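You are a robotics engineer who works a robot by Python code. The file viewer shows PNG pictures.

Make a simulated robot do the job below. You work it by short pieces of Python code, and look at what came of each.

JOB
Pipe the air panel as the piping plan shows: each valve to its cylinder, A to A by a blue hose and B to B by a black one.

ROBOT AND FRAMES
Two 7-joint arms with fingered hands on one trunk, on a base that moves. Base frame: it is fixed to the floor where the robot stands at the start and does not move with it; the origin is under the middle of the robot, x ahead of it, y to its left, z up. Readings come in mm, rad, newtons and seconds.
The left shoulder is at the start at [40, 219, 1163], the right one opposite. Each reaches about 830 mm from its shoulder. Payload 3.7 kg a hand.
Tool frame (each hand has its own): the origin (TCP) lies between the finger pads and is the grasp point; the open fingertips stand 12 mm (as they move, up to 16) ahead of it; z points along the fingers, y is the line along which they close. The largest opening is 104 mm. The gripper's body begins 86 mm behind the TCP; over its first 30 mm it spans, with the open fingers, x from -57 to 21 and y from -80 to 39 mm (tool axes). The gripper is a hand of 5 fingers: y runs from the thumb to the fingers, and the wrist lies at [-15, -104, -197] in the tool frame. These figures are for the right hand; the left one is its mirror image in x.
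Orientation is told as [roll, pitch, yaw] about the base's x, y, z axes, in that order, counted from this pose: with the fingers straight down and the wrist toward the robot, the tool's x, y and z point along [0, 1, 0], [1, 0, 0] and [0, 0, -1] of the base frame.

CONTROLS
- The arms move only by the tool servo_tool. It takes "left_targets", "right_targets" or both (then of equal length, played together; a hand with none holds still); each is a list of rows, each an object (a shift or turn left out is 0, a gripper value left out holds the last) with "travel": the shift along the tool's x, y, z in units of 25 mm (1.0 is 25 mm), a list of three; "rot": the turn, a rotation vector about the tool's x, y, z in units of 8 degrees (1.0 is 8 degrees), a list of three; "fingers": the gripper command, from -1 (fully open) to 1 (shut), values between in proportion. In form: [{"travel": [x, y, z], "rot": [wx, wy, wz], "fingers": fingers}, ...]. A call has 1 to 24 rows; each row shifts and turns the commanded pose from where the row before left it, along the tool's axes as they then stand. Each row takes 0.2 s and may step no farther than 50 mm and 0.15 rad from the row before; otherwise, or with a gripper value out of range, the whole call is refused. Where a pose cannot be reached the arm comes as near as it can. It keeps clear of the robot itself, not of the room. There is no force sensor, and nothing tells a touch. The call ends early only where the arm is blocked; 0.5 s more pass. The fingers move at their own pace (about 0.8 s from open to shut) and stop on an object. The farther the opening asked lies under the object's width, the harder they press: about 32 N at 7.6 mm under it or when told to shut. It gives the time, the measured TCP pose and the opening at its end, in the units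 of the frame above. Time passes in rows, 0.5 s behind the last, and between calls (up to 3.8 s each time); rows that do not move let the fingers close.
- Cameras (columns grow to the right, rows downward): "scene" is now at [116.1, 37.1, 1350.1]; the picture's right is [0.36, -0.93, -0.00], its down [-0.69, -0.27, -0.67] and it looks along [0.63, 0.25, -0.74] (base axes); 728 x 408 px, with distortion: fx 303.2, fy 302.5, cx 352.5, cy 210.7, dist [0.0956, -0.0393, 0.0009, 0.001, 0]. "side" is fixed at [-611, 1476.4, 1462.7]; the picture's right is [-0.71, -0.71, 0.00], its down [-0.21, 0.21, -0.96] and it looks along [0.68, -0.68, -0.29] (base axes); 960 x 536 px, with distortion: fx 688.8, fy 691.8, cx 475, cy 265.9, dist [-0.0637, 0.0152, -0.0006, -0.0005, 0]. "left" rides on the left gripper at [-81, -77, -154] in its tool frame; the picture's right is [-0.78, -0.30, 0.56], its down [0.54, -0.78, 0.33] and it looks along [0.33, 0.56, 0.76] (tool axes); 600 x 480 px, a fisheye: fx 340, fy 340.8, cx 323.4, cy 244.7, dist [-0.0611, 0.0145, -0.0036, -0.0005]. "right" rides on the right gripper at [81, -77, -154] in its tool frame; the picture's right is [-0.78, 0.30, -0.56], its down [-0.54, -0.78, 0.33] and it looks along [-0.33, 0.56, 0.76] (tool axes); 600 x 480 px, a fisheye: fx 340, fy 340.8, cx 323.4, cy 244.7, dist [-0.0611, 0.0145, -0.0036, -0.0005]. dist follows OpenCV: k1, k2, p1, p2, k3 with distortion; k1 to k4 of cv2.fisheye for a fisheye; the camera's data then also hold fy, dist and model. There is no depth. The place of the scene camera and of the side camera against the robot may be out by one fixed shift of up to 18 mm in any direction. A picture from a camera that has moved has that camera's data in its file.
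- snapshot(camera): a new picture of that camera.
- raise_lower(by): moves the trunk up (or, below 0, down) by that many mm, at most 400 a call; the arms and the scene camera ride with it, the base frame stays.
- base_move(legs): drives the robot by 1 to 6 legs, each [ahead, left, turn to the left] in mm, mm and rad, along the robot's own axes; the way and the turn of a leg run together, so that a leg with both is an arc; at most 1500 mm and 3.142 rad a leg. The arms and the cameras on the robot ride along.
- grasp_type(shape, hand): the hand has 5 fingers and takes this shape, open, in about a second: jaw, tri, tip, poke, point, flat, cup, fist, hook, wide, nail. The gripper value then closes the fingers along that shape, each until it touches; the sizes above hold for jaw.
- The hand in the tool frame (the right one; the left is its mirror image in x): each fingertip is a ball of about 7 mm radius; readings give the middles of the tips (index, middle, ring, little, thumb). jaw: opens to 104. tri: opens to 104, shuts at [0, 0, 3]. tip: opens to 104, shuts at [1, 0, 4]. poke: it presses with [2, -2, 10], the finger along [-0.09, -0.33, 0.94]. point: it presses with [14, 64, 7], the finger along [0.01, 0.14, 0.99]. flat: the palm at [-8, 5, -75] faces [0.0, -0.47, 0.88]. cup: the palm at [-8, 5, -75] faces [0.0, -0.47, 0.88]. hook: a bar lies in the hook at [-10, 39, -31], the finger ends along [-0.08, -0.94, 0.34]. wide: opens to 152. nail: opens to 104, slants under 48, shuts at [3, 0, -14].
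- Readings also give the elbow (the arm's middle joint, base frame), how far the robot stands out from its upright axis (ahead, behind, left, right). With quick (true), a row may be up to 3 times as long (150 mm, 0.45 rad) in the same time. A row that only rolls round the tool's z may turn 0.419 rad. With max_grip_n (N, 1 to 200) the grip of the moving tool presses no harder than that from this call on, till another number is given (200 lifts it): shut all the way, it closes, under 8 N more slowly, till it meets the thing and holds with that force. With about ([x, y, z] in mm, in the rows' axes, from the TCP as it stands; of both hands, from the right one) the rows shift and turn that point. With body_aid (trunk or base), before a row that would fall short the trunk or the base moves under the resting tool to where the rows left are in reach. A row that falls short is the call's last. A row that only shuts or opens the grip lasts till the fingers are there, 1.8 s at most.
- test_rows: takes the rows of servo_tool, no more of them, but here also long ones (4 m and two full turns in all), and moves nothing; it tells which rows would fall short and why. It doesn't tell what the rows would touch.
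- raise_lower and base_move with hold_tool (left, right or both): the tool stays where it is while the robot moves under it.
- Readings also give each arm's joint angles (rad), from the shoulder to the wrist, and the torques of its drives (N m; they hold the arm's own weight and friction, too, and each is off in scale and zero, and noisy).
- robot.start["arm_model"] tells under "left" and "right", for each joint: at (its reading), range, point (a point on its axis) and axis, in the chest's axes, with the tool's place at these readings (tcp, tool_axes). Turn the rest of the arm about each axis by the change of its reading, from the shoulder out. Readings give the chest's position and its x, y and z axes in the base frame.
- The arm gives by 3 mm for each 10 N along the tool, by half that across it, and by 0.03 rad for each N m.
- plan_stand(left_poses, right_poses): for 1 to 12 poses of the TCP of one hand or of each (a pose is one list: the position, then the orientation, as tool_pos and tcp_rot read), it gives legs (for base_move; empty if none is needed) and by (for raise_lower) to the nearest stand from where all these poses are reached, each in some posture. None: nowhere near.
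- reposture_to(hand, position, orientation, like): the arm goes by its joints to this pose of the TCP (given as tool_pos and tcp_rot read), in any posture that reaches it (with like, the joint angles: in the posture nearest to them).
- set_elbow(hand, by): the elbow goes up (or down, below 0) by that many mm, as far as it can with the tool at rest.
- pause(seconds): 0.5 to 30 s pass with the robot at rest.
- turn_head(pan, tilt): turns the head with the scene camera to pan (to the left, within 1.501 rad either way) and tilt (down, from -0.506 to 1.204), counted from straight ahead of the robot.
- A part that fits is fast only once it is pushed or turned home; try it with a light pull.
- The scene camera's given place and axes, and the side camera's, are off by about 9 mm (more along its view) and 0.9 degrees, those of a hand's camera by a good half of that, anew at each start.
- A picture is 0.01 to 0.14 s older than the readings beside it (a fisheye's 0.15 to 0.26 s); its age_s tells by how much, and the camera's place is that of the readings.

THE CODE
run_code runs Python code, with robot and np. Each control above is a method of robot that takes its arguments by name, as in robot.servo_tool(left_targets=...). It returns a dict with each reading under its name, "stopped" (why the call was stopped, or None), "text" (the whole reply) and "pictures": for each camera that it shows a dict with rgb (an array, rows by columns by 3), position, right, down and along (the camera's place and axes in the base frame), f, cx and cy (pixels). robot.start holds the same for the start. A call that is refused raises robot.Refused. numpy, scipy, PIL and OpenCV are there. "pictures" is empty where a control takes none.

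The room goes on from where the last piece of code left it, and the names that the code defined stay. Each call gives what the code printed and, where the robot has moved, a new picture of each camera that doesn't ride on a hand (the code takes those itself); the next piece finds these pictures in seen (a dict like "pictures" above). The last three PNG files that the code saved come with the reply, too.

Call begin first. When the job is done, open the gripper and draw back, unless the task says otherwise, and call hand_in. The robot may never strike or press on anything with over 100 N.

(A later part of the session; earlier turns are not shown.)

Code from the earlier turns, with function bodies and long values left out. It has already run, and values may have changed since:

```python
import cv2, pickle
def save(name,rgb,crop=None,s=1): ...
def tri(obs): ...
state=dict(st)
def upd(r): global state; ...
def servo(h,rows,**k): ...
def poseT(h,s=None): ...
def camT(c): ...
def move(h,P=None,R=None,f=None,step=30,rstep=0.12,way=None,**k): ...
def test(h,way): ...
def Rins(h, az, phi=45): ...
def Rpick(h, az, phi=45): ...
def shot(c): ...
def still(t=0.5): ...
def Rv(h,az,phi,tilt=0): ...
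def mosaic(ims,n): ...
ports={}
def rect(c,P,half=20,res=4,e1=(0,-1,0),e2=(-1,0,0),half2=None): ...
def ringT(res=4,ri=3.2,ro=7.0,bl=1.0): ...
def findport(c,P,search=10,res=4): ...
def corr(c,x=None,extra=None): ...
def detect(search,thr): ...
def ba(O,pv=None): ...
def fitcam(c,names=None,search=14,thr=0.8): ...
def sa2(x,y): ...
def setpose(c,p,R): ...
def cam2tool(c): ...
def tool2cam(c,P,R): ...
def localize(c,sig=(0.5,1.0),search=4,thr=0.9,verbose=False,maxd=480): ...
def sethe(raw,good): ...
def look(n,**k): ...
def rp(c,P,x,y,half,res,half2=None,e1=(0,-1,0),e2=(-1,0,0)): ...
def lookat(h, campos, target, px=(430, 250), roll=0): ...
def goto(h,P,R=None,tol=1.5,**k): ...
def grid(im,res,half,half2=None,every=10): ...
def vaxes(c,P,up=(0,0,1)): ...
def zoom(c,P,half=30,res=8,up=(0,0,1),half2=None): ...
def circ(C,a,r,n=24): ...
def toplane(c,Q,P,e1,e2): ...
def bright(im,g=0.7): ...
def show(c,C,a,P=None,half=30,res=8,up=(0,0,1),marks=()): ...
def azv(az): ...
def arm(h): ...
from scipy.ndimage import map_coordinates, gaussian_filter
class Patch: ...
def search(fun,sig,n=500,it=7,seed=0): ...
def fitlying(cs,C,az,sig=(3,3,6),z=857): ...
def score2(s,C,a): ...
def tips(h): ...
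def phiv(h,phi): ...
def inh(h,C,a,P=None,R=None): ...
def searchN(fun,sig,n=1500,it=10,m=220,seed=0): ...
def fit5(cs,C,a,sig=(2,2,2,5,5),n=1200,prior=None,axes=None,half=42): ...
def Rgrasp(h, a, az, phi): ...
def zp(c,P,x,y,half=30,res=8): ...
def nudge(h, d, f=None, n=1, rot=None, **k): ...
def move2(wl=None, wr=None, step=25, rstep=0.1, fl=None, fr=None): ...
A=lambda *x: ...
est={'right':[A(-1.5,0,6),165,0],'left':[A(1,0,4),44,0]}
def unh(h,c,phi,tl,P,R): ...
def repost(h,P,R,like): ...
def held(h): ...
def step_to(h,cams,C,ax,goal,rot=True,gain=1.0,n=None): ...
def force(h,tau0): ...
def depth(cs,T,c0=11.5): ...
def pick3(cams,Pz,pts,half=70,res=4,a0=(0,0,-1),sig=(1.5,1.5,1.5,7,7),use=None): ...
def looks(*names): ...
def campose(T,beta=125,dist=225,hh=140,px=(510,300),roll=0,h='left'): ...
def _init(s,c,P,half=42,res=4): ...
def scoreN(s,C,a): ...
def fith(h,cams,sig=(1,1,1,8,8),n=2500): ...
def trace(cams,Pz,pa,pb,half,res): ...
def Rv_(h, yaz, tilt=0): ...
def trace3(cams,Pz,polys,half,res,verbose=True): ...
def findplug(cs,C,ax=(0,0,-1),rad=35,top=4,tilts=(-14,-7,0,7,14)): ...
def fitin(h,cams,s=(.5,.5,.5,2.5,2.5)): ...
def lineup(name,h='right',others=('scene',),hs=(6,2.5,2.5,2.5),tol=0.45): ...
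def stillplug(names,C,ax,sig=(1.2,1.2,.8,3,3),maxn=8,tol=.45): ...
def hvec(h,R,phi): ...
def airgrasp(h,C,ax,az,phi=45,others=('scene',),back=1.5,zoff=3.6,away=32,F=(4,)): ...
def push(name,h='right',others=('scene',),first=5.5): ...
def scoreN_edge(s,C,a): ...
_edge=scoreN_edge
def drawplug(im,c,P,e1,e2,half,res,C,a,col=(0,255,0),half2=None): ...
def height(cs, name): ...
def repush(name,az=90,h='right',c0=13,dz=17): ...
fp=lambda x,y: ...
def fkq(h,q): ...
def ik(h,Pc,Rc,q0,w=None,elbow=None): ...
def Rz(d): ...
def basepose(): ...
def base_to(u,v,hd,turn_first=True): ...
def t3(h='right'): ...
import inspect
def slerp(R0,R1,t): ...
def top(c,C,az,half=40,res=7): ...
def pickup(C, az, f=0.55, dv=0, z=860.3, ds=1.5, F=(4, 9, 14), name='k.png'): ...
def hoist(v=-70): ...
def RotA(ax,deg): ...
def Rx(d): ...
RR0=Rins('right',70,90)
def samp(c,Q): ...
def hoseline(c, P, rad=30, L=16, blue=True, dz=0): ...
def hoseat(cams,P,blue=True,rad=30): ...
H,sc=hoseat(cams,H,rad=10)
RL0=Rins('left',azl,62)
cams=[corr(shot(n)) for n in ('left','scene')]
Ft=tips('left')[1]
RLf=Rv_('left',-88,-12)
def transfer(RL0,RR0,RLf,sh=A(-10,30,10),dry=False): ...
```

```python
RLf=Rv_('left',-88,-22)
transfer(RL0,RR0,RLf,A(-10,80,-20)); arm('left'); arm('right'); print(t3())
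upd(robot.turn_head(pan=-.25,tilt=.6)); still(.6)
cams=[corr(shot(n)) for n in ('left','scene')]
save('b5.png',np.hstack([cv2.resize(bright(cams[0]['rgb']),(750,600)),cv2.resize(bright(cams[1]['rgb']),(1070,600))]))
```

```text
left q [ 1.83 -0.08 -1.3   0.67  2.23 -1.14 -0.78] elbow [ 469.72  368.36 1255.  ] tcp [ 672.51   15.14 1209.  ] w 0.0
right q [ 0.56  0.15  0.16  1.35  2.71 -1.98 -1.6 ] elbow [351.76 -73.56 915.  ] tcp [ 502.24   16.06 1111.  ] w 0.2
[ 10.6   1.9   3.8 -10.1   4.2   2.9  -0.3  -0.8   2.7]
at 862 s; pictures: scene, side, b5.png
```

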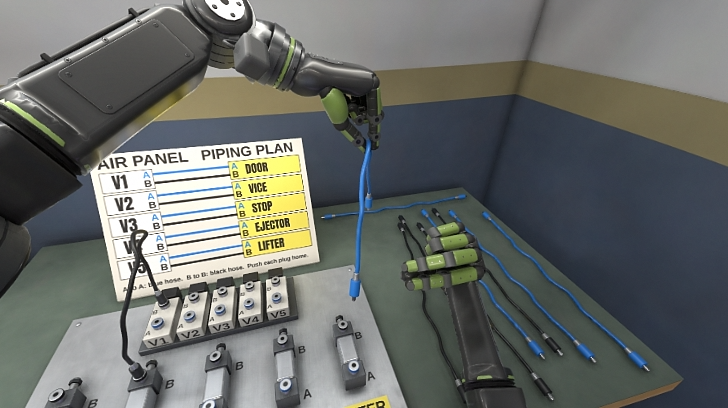

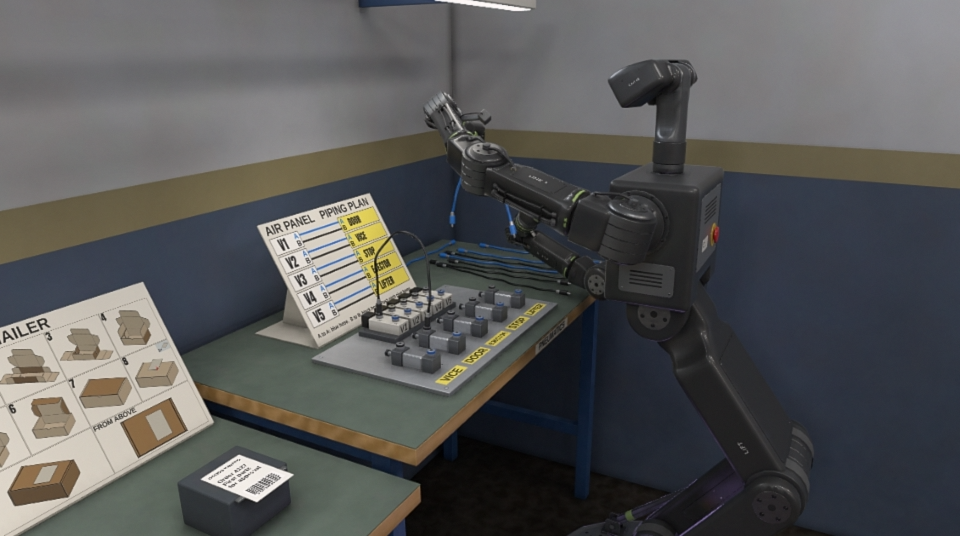

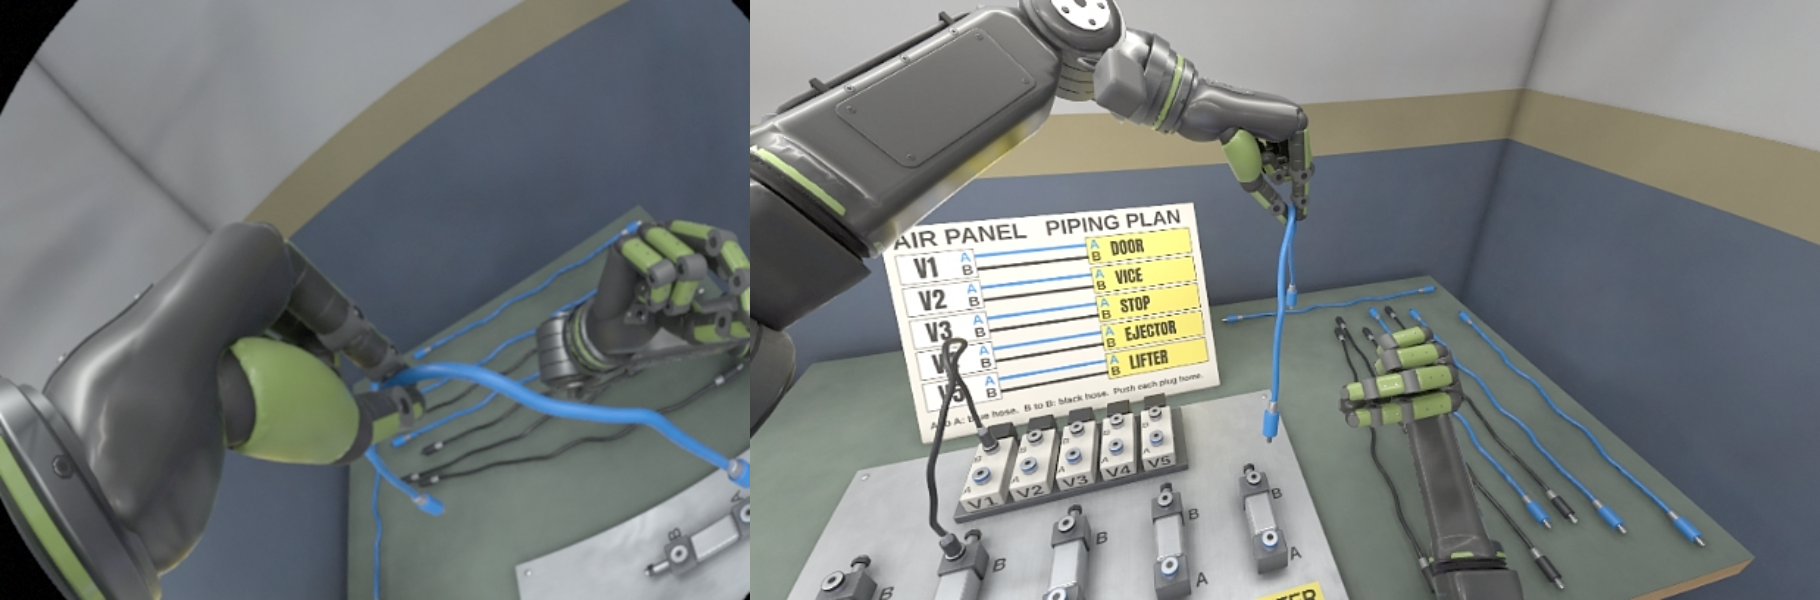

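```python
move('right',way=[(A(500,-60,1150),RotA([0,1,0],-100)@RR0),(A(540,-90,1160),RotA([0,1,0],-50)@Rins('right',80,70)),(A(600,-90,1080),Rins('right',90,45))]); arm('right')
upd(robot.grasp_type(shape='tip',hand='right')); servo('right',[{'fingers':.42},{}],max_grip_n=4)
upd(robot.turn_head(pan=0,tilt=.75))
cams=looks('left','right','scene'); print([c['nports'] for c in cams])
save('b6.png',np.hstack([bright(cams[0]['rgb']),bright(cams[1]['rgb']),cv2.resize(bright(cams[2]['rgb']),(856,480))]))
```

```text
right q [ 0.65  1.29 -0.35  1.86  1.79 -1.01  0.63] elbow [ 232.84 -322.99 1113.4 ] tcp [ 600.78  -90.19 1080.  ] w 0.2
[1, 4, 18]
at 873 s; pictures: scene, side
```

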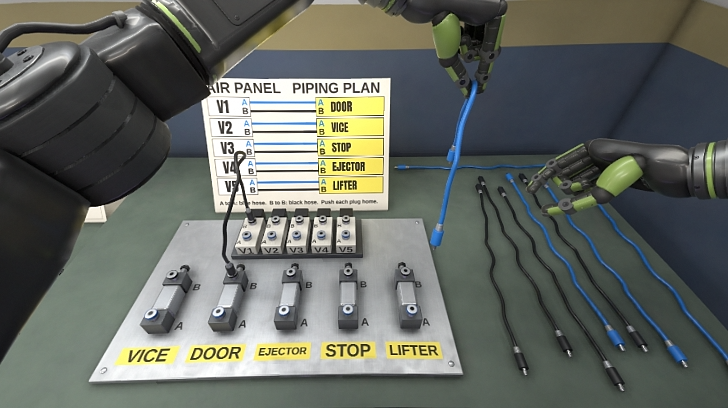

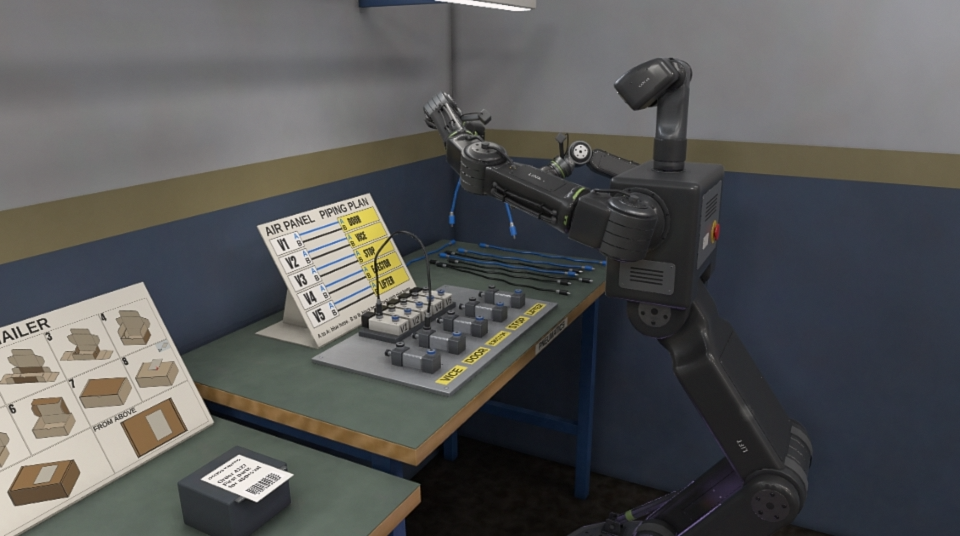

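```python
print(basepose(),poseT('left')[0])
save('c1.png',np.hstack([bright(cams[0]['rgb']),bright(cams[1]['rgb']),cv2.resize(bright(cams[2]['rgb']),(856,480))]))
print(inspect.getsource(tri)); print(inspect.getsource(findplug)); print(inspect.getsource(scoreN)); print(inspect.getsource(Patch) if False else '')
```

```text
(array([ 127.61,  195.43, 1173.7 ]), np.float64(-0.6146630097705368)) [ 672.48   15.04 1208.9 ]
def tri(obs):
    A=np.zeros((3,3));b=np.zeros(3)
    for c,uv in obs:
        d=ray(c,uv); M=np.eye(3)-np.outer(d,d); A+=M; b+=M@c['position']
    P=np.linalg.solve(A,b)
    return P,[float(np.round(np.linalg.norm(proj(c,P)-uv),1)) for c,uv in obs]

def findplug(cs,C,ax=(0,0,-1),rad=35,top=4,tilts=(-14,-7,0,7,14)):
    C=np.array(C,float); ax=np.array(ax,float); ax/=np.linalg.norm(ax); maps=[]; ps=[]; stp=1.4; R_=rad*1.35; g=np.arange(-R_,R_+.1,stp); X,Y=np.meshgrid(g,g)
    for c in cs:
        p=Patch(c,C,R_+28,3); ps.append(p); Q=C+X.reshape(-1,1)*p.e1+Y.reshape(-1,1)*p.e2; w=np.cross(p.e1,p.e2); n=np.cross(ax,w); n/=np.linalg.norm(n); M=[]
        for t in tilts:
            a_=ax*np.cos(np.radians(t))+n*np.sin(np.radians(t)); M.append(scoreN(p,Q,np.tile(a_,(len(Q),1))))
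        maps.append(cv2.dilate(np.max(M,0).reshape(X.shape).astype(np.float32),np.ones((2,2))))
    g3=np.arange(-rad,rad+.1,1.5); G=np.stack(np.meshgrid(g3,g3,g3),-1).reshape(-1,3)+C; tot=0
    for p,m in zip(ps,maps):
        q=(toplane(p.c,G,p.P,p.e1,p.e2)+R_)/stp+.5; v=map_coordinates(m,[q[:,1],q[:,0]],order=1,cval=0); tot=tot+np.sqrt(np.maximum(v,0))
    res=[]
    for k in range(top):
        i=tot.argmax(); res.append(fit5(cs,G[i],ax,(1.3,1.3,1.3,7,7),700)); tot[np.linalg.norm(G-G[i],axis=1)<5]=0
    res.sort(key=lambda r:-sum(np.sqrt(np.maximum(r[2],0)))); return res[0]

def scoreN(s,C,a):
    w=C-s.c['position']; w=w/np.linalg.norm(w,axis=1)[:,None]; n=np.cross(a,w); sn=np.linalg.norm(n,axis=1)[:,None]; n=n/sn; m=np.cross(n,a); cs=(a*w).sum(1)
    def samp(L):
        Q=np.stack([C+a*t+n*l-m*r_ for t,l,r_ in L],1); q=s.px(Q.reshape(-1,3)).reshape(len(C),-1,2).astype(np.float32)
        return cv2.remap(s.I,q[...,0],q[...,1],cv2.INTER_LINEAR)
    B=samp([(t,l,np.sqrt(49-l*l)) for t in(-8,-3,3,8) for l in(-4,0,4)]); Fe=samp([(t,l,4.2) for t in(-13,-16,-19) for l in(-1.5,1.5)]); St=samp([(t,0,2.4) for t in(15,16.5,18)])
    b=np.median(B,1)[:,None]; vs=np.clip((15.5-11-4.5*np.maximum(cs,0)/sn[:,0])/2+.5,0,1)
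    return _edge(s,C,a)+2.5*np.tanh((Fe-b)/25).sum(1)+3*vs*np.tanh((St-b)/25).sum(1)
at 873 s; pictures: none, as the robot has not moved
```

```python
def all3(cams,name):
    save(name,np.hstack([bright(c['rgb']) if c['name']!='scene' else np.pad(bright(c['rgb']),((0,72),(0,0),(0,0))) for c in cams]))
all3(cams,'c2.png')
```

```text
at 873 s; pictures: c2.png
```

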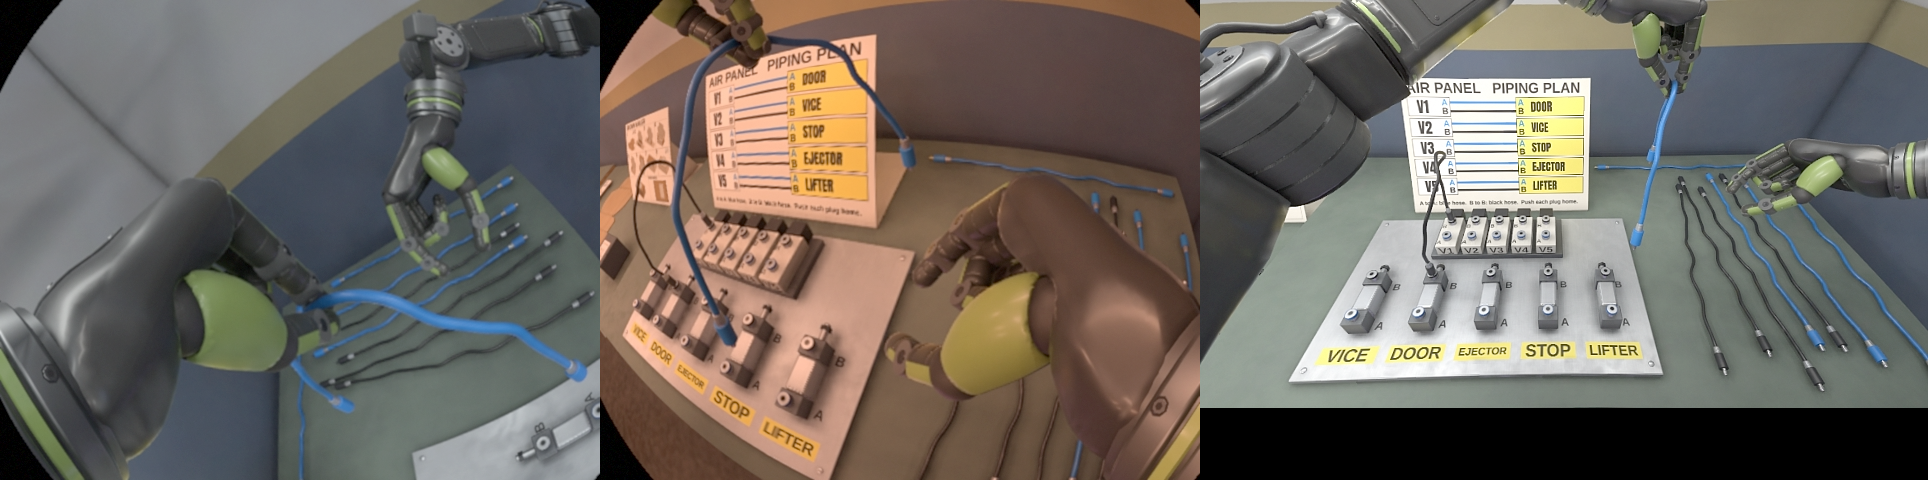

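```python
def plugs3(cams,pts,name='f.png'):
    out=[];ims=[]
    for p in pts:
        ob=[(c,np.array(u,float)) for c,u in zip(cams,p) if u is not None]; C,r=tri(ob); cs=[c for c,u in ob]
        C,ax,f=findplug(cs,C,rad=7,top=3,tilts=(-28,-21,-14,-7,0,7,14,21,28)); C,ax,f=fit5(cs,C,ax,(1,1,1,6,6)); print(C,ax,f,'rel left',C-poseT('left')[0],np.linalg.norm(C-poseT('left')[0]))
        out.append((C,ax)); ims.append(np.hstack([show(c,C,ax,half=32,res=5) for c in cams]))
    save(name,np.vstack(ims)); return out
pl=plugs3(cams,[[(573,370),(127,335),(436,238)],[(343,404),(308,156),(452,155)]])
```

```text
[ 554.32   57.08 1048.93] [-0.34  0.13 -0.93] [65, 102, 112] rel left [-118.16   42.04 -159.97] 203.27454541418797
[ 774.78  -17.71 1040.38] [-0.05  0.04 -1.  ] [68, 78, 101] rel left [ 102.3   -32.75 -168.52] 199.84126093425365
at 873 s; pictures: f.png
```

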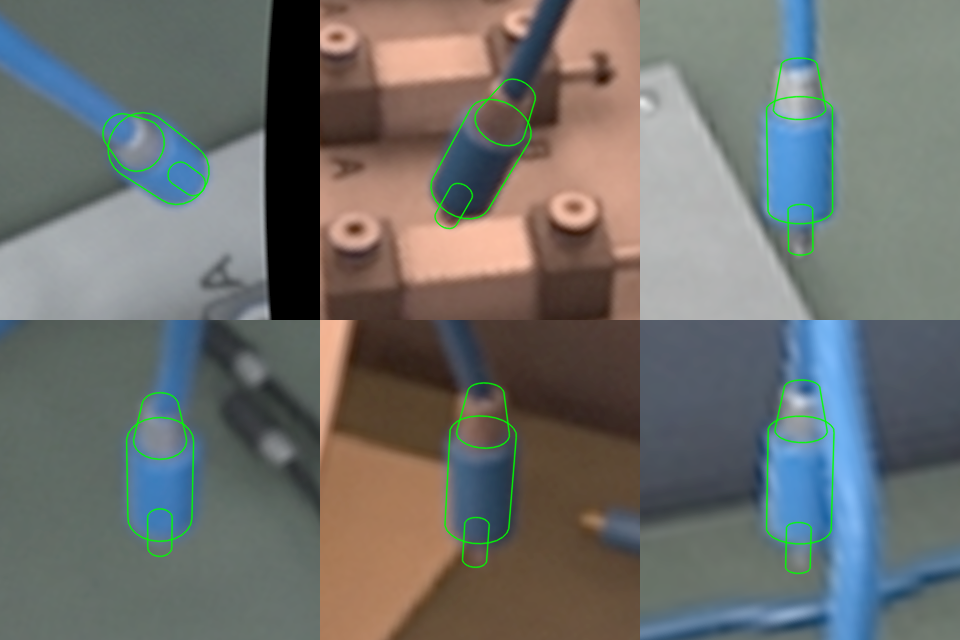

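```python
PL,RL=poseT('left'); rel=[((C-PL)@RL,ax@RL) for C,ax in pl]
def hang(i):
    P,R=poseT('left'); return P+R@rel[i][0],R@rel[i][1]
RL=Rv_('left',-70,-22); G=ports['V1A']+A(-4,-18,40); PLg=G-RL@rel[1][0]; print(PLg)
move('left',way=[(A(620,200,1170),RL),(PLg+A(0,-20,25),RL)],step=15,rstep=.05); goto('left',PLg,RL,step=5); arm('left')
Rg=Rins('right',90,45); move('right',G+A(0,-90,70),Rg); arm('right'); still(2)
cams=looks('left','right','scene'); print([c['nports'] for c in cams]); all3(cams,'c3.png')
C,ax=hang(1); C,ax,f=findplug(cams[1:],C,ax,rad=20); print(C,ax,f,hang(1))
save('f.png',np.hstack([show(c,C,ax,half=45,res=5) for c in cams]))
```

```text
[ 579.47  368.27 1119.76]
miss left [ 3.02 -1.16  0.06] 0.2
left q [ 1.68  1.19 -1.39  1.86  2.25 -0.94 -0.64] elbow [ 303.81  705.4  1189.2 ] tcp [ 578.29  369.47 1119.9 ] w 0.0
right q [ 1.05  0.27 -0.91  1.64  0.77 -1.11  1.33] elbow [ 436.2   -96.66 1023.6 ] tcp [ 689.67  279.89 1021.1 ] w 32.0
[10, 6, 18]
[686.88 361.16 950.45] [-0.04 -0.02 -1.  ] [79, 120] (array([687.45, 371.22, 950.06]), array([-0.06,  0.03, -1.  ]))
at 888 s; pictures: scene, side, c3.png, f.png
```

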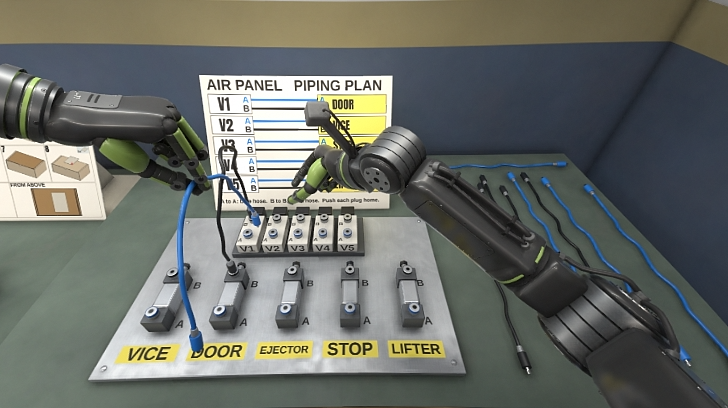

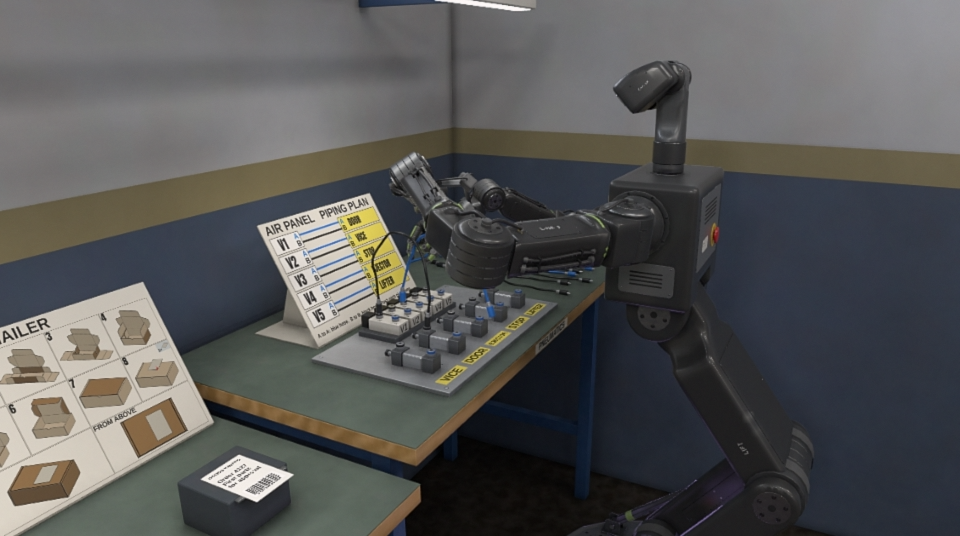

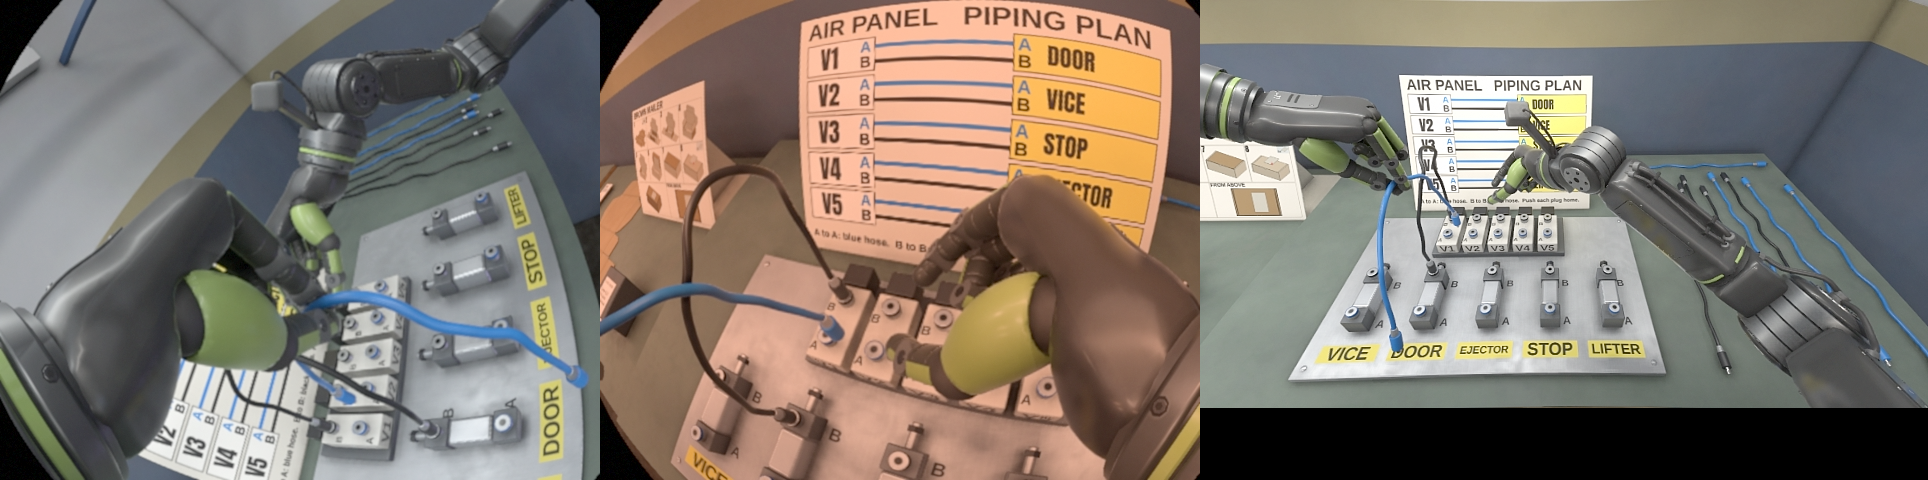

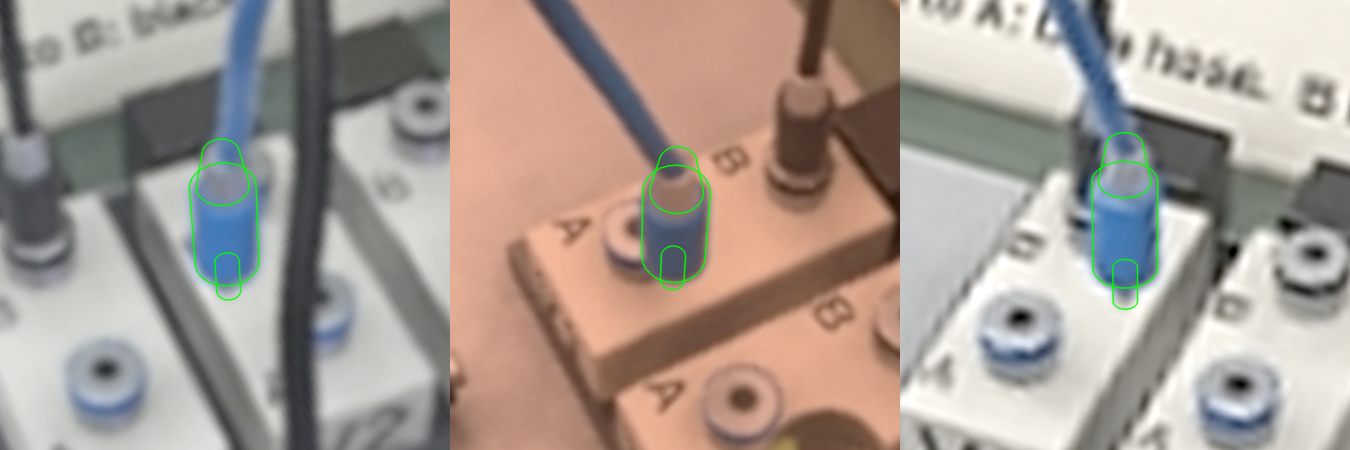

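```python
def crop(c,x0,y0,x1,y1,s): return cv2.resize(bright(c['rgb'])[y0:y1,x0:x1],None,fx=s,fy=s,interpolation=cv2.INTER_CUBIC)
save('c4.png',np.hstack([crop(cams[0],210,270,460,480,3)[:630],crop(cams[1],0,150,260,450,2.1)[:630],crop(cams[2],160,130,290,287,4.02)[:630]]))
print([c['position'] for c in cams])
```

```text
[array([ 463.65,  457.38, 1225.66]), array([ 617.78,  229.08, 1177.93]), array([ 268.97,  179.96, 1357.31])]
at 888 s; pictures: c4.png
```

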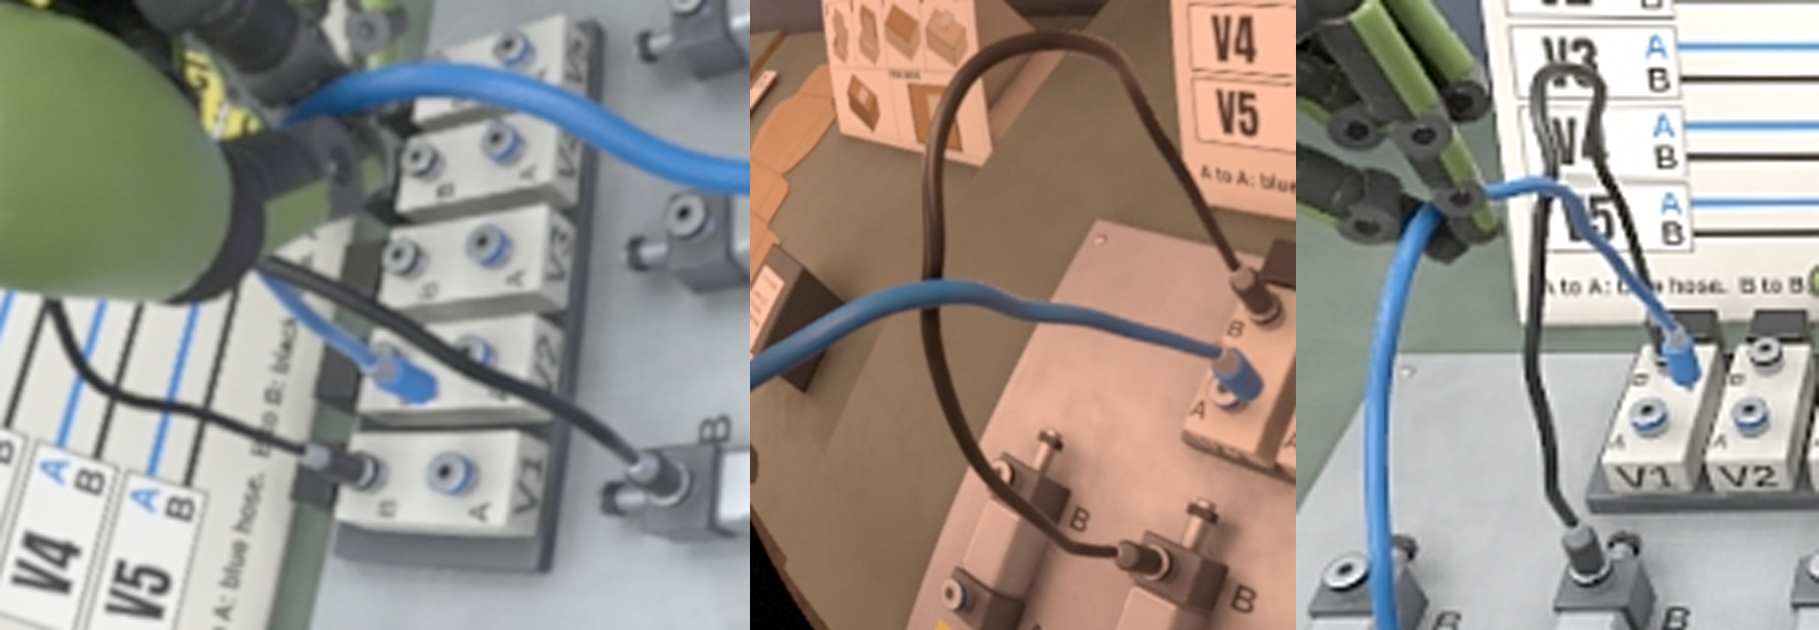

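```python
ok=airgrasp('right',C,ax,90,others=('scene','left'),zoff=4.3,F=(4,9,15)); print(ok,est['right'])
```

```text
near [686.62 360.96 950.16] (array([21.15, -0.65, 26.37]), 44.4, 0.9) [93, 112, 84]
in [686.7  361.17 950.18] (array([-0.71,  1.13,  5.42]), 44.4, 0.9) [71]
F 4 [  0.1   8.9   4.5   0.8 -15.    2.5] 5.8
F 9 [  0.1   8.9   4.5   0.7 -14.1   2.5] 4.4
F 15 [  1.1   8.3   4.3   0.7 -14.1   2.5] 5.1
True [array([-0.62,  1.12,  5.5 ]), 44.4, 0.9]
at 898 s; pictures: scene, side, g.png
```

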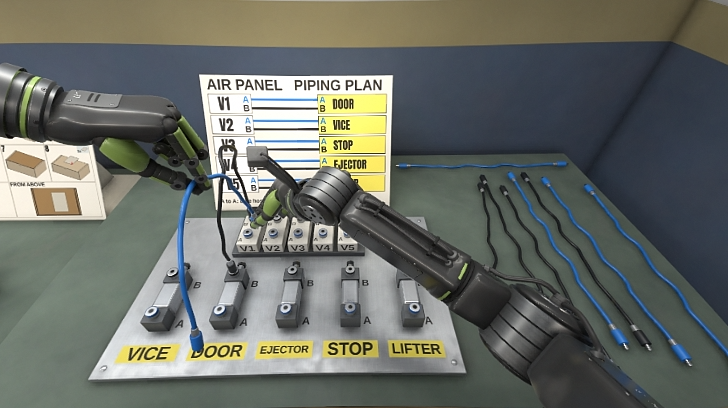

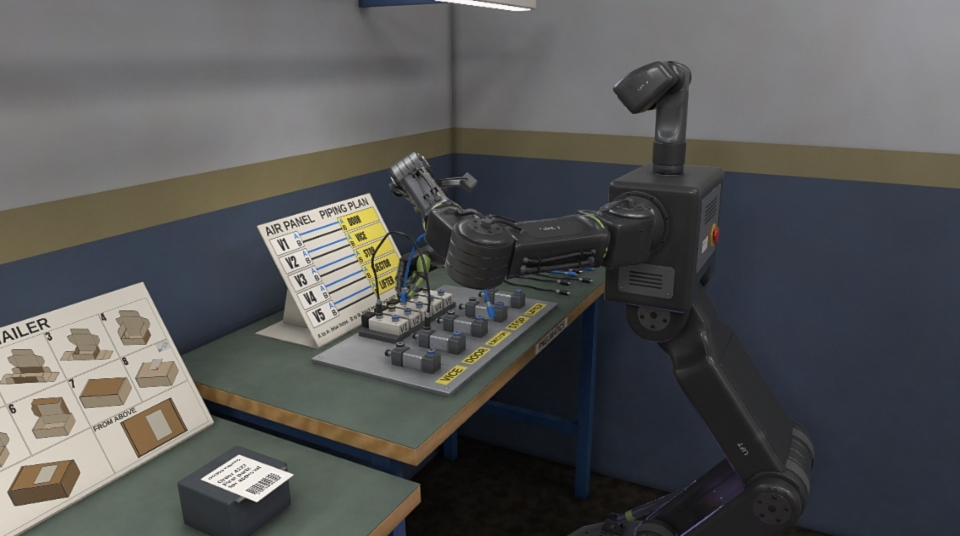

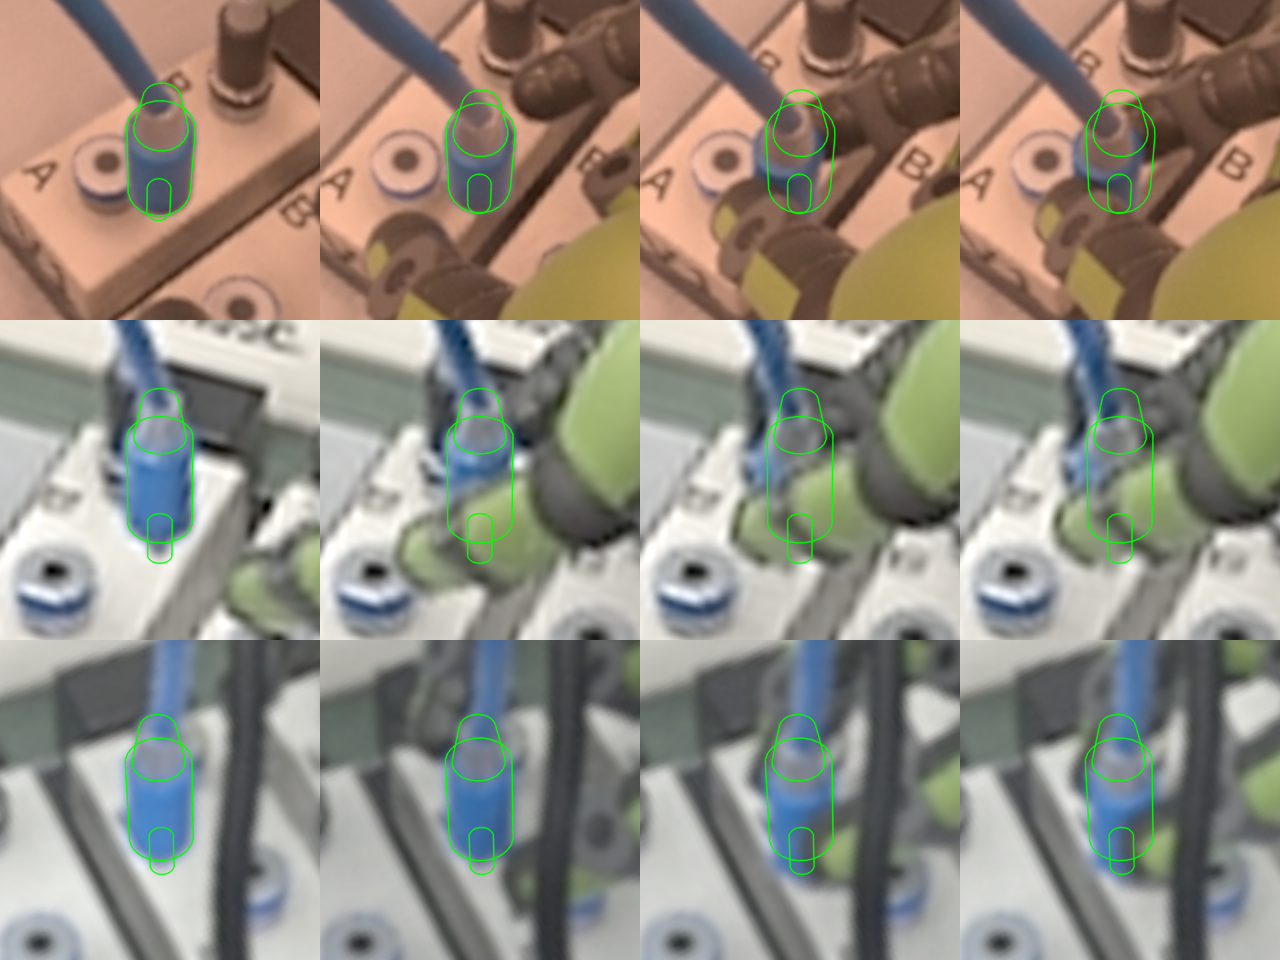

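```python
cams=looks('right','scene','left'); P,R=cam2tool(cams[0]); C,ax=unh('right',*est['right'],P,R)
res=[fit5(cams,C+d,ax,(1.5,1.5,1.2,9,9),2000) for d in (A(0,0,0),A(-2,2,0))]
for C1,a1,f in res: print(C1,a1,f,inh('right',C1,a1,P,R))
C,ax,f=max(res,key=lambda r:sum(r[2])); print(tips('right')[0].ravel())
Ft=P+tips('right')[0]@R.T
save('f.png',np.hstack([show(c,C,ax,half=30,res=9,marks=list(Ft)) for c in cams]))
```

```text
[680.91 360.98 947.75] [-0.36 -0.15 -0.92] [47, 52, 67] (array([-2.55, -4.51,  7.38]), 53.0, -18.7)
[679.06 363.44 949.9 ] [-0.31  0.07 -0.95] [44, 67, 64] (array([ 0.65, -6.47,  7.59]), 39.8, -15.2)
[  1.1   8.3   4.3   0.7 -14.1   2.5]
at 898 s; pictures: scene, side, f.png
```

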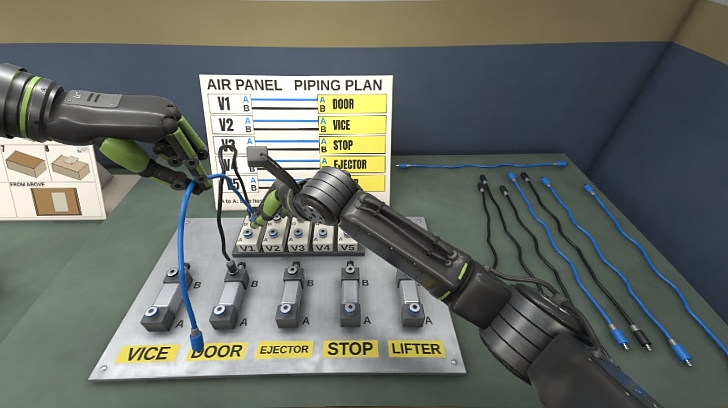

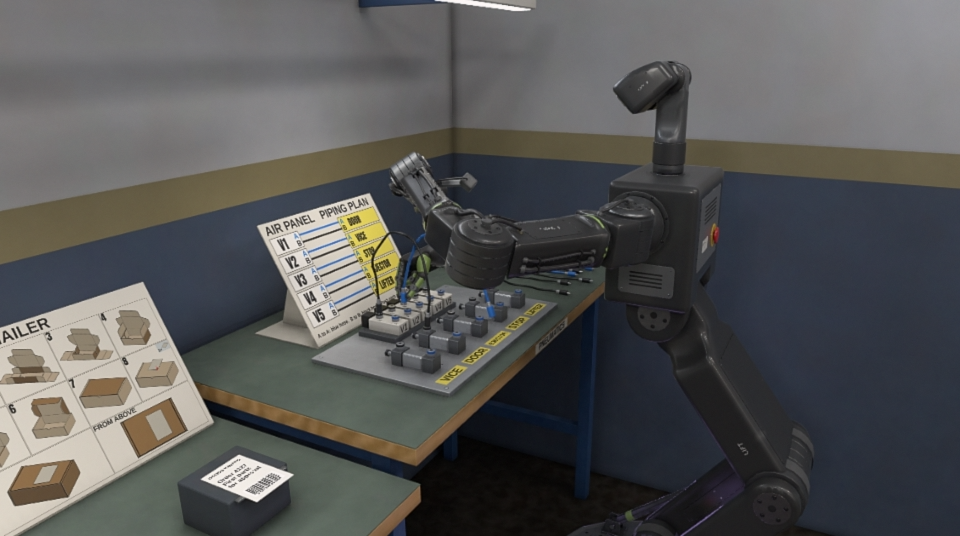

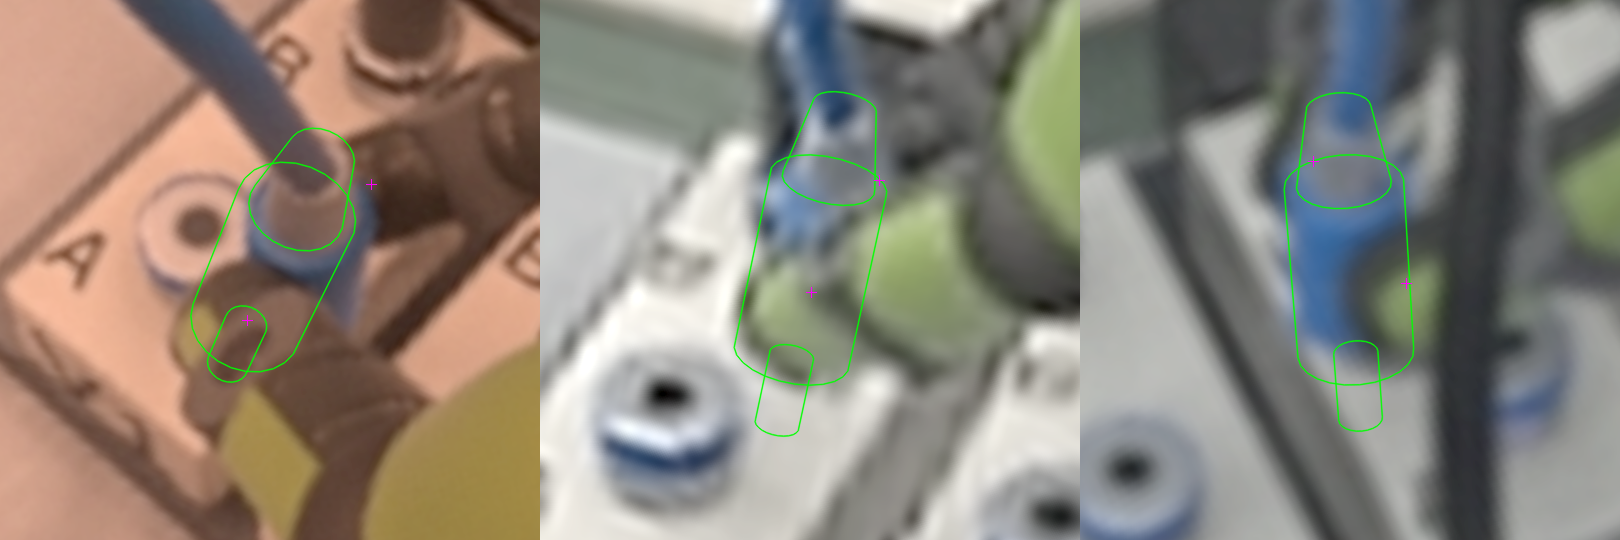

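```python
OCC={}
def setocc(cams,h='right'):
    own=[c for c in cams if c['name']==h][0]; P,R=cam2tool(own); T=np.array(state[h+'_fingertips'])[4]
    sp=[(T+t*A(0,-.55,-.83),8.3+.04*t) for t in np.arange(-.5,45,2.5)]
    for c in cams: c['occ']=[(P+R@q,r) for q,r in sp]
_init2=Patch.__init__ if '_init2' not in globals() else _init2
def _init3(s,c,P,half=42,res=4):
    _init2(s,c,P,half,res); M=np.zeros(s.I.shape,np.uint8)
    for q,r in c.get('occ',()):
        dq=np.linalg.norm(q-c['position']); dp=np.linalg.norm(np.array(P)-c['position'])
        if dq<dp+2:
            u=s.px(q[None])[0]; cv2.circle(M,(int(round(u[0])),int(round(u[1]))),int(r*dp/dq*res),255,-1)
    s.V=1-gaussian_filter(M.astype(np.float32)/255,1); s.gx=s.gx*s.V[...,None]; s.gy=s.gy*s.V[...,None]
Patch.__init__=_init3
def scoreN(s,C,a):
    w=C-s.c['position']; w=w/np.linalg.norm(w,axis=1)[:,None]; n=np.cross(a,w); sn=np.linalg.norm(n,axis=1)[:,None]; n=n/sn; m=np.cross(n,a); cs=(a*w).sum(1)
    def samp(L):
        Q=np.stack([C+a*t+n*l-m*r_ for t,l,r_ in L],1); q=s.px(Q.reshape(-1,3)).reshape(len(C),-1,2).astype(np.float32)
        return cv2.remap(s.I,q[...,0],q[...,1],cv2.INTER_LINEAR),cv2.remap(s.V,q[...,0],q[...,1],cv2.INTER_LINEAR)
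    B,vb=samp([(t,l,np.sqrt(49-l*l)) for t in(-8,-3,3,8) for l in(-4,0,4)]); Fe,vf=samp([(t,l,4.2) for t in(-13,-16,-19) for l in(-1.5,1.5)]); St,vt=samp([(t,0,2.4) for t in(15,16.5,18)])
    md=np.median(B,1)[:,None]; b=np.where(vb.min(1,keepdims=True)>.9,md,((B*vb).sum(1,keepdims=True)+.3*md)/(vb.sum(1,keepdims=True)+.3))
    vs=np.clip((15.5-11-4.5*np.maximum(cs,0)/sn[:,0])/2+.5,0,1)
    return _edge(s,C,a)+2.5*(vf*np.tanh((Fe-b)/25)).sum(1)+3*vs*(vt*np.tanh((St-b)/25)).sum(1)
def showo(c,C,ax,**k):
    half=k.get('half',30); res=k.get('res',8); P=k.get('P',C); im=show(c,C,ax,**k); p=Patch(c,P,half,res)
    cn,_=cv2.findContours((p.V<.5).astype(np.uint8),cv2.RETR_EXTERNAL,cv2.CHAIN_APPROX_NONE); cv2.drawContours(im,cn,-1,(255,255,0),1); return im
setocc(cams); C,ax=unh('right',A(-.6,-2.5,5.5),44.4,0,P,R)
res=[fit5(cams,C+d,ax,(1.2,1.2,1.,6,6),2000) for d in (A(0,0,0),A(-1,1,0),A(1,0,1))]
for C1,a1,f in res: print(C1,a1,f,inh('right',C1,a1,P,R))
C,ax,f=max(res,key=lambda r:sum(r[2]))
save('f.png',np.hstack([showo(c,C,ax,half=30,res=9) for c in cams]))
```

```text
[681.99 361.44 949.41] [-0.12 -0.03 -0.99] [54, 46, 58] (array([-1.03, -3.51,  6.47]), 45.3, -4.2)
[681.98 361.43 949.43] [-0.12 -0.03 -0.99] [54, 46, 58] (array([-1.02, -3.53,  6.45]), 45.3, -4.2)
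[681.96 361.41 949.43] [-0.12 -0.03 -0.99] [54, 46, 58] (array([-1.04, -3.54,  6.44]), 45.3, -4.3)
at 898 s; pictures: f.png
```

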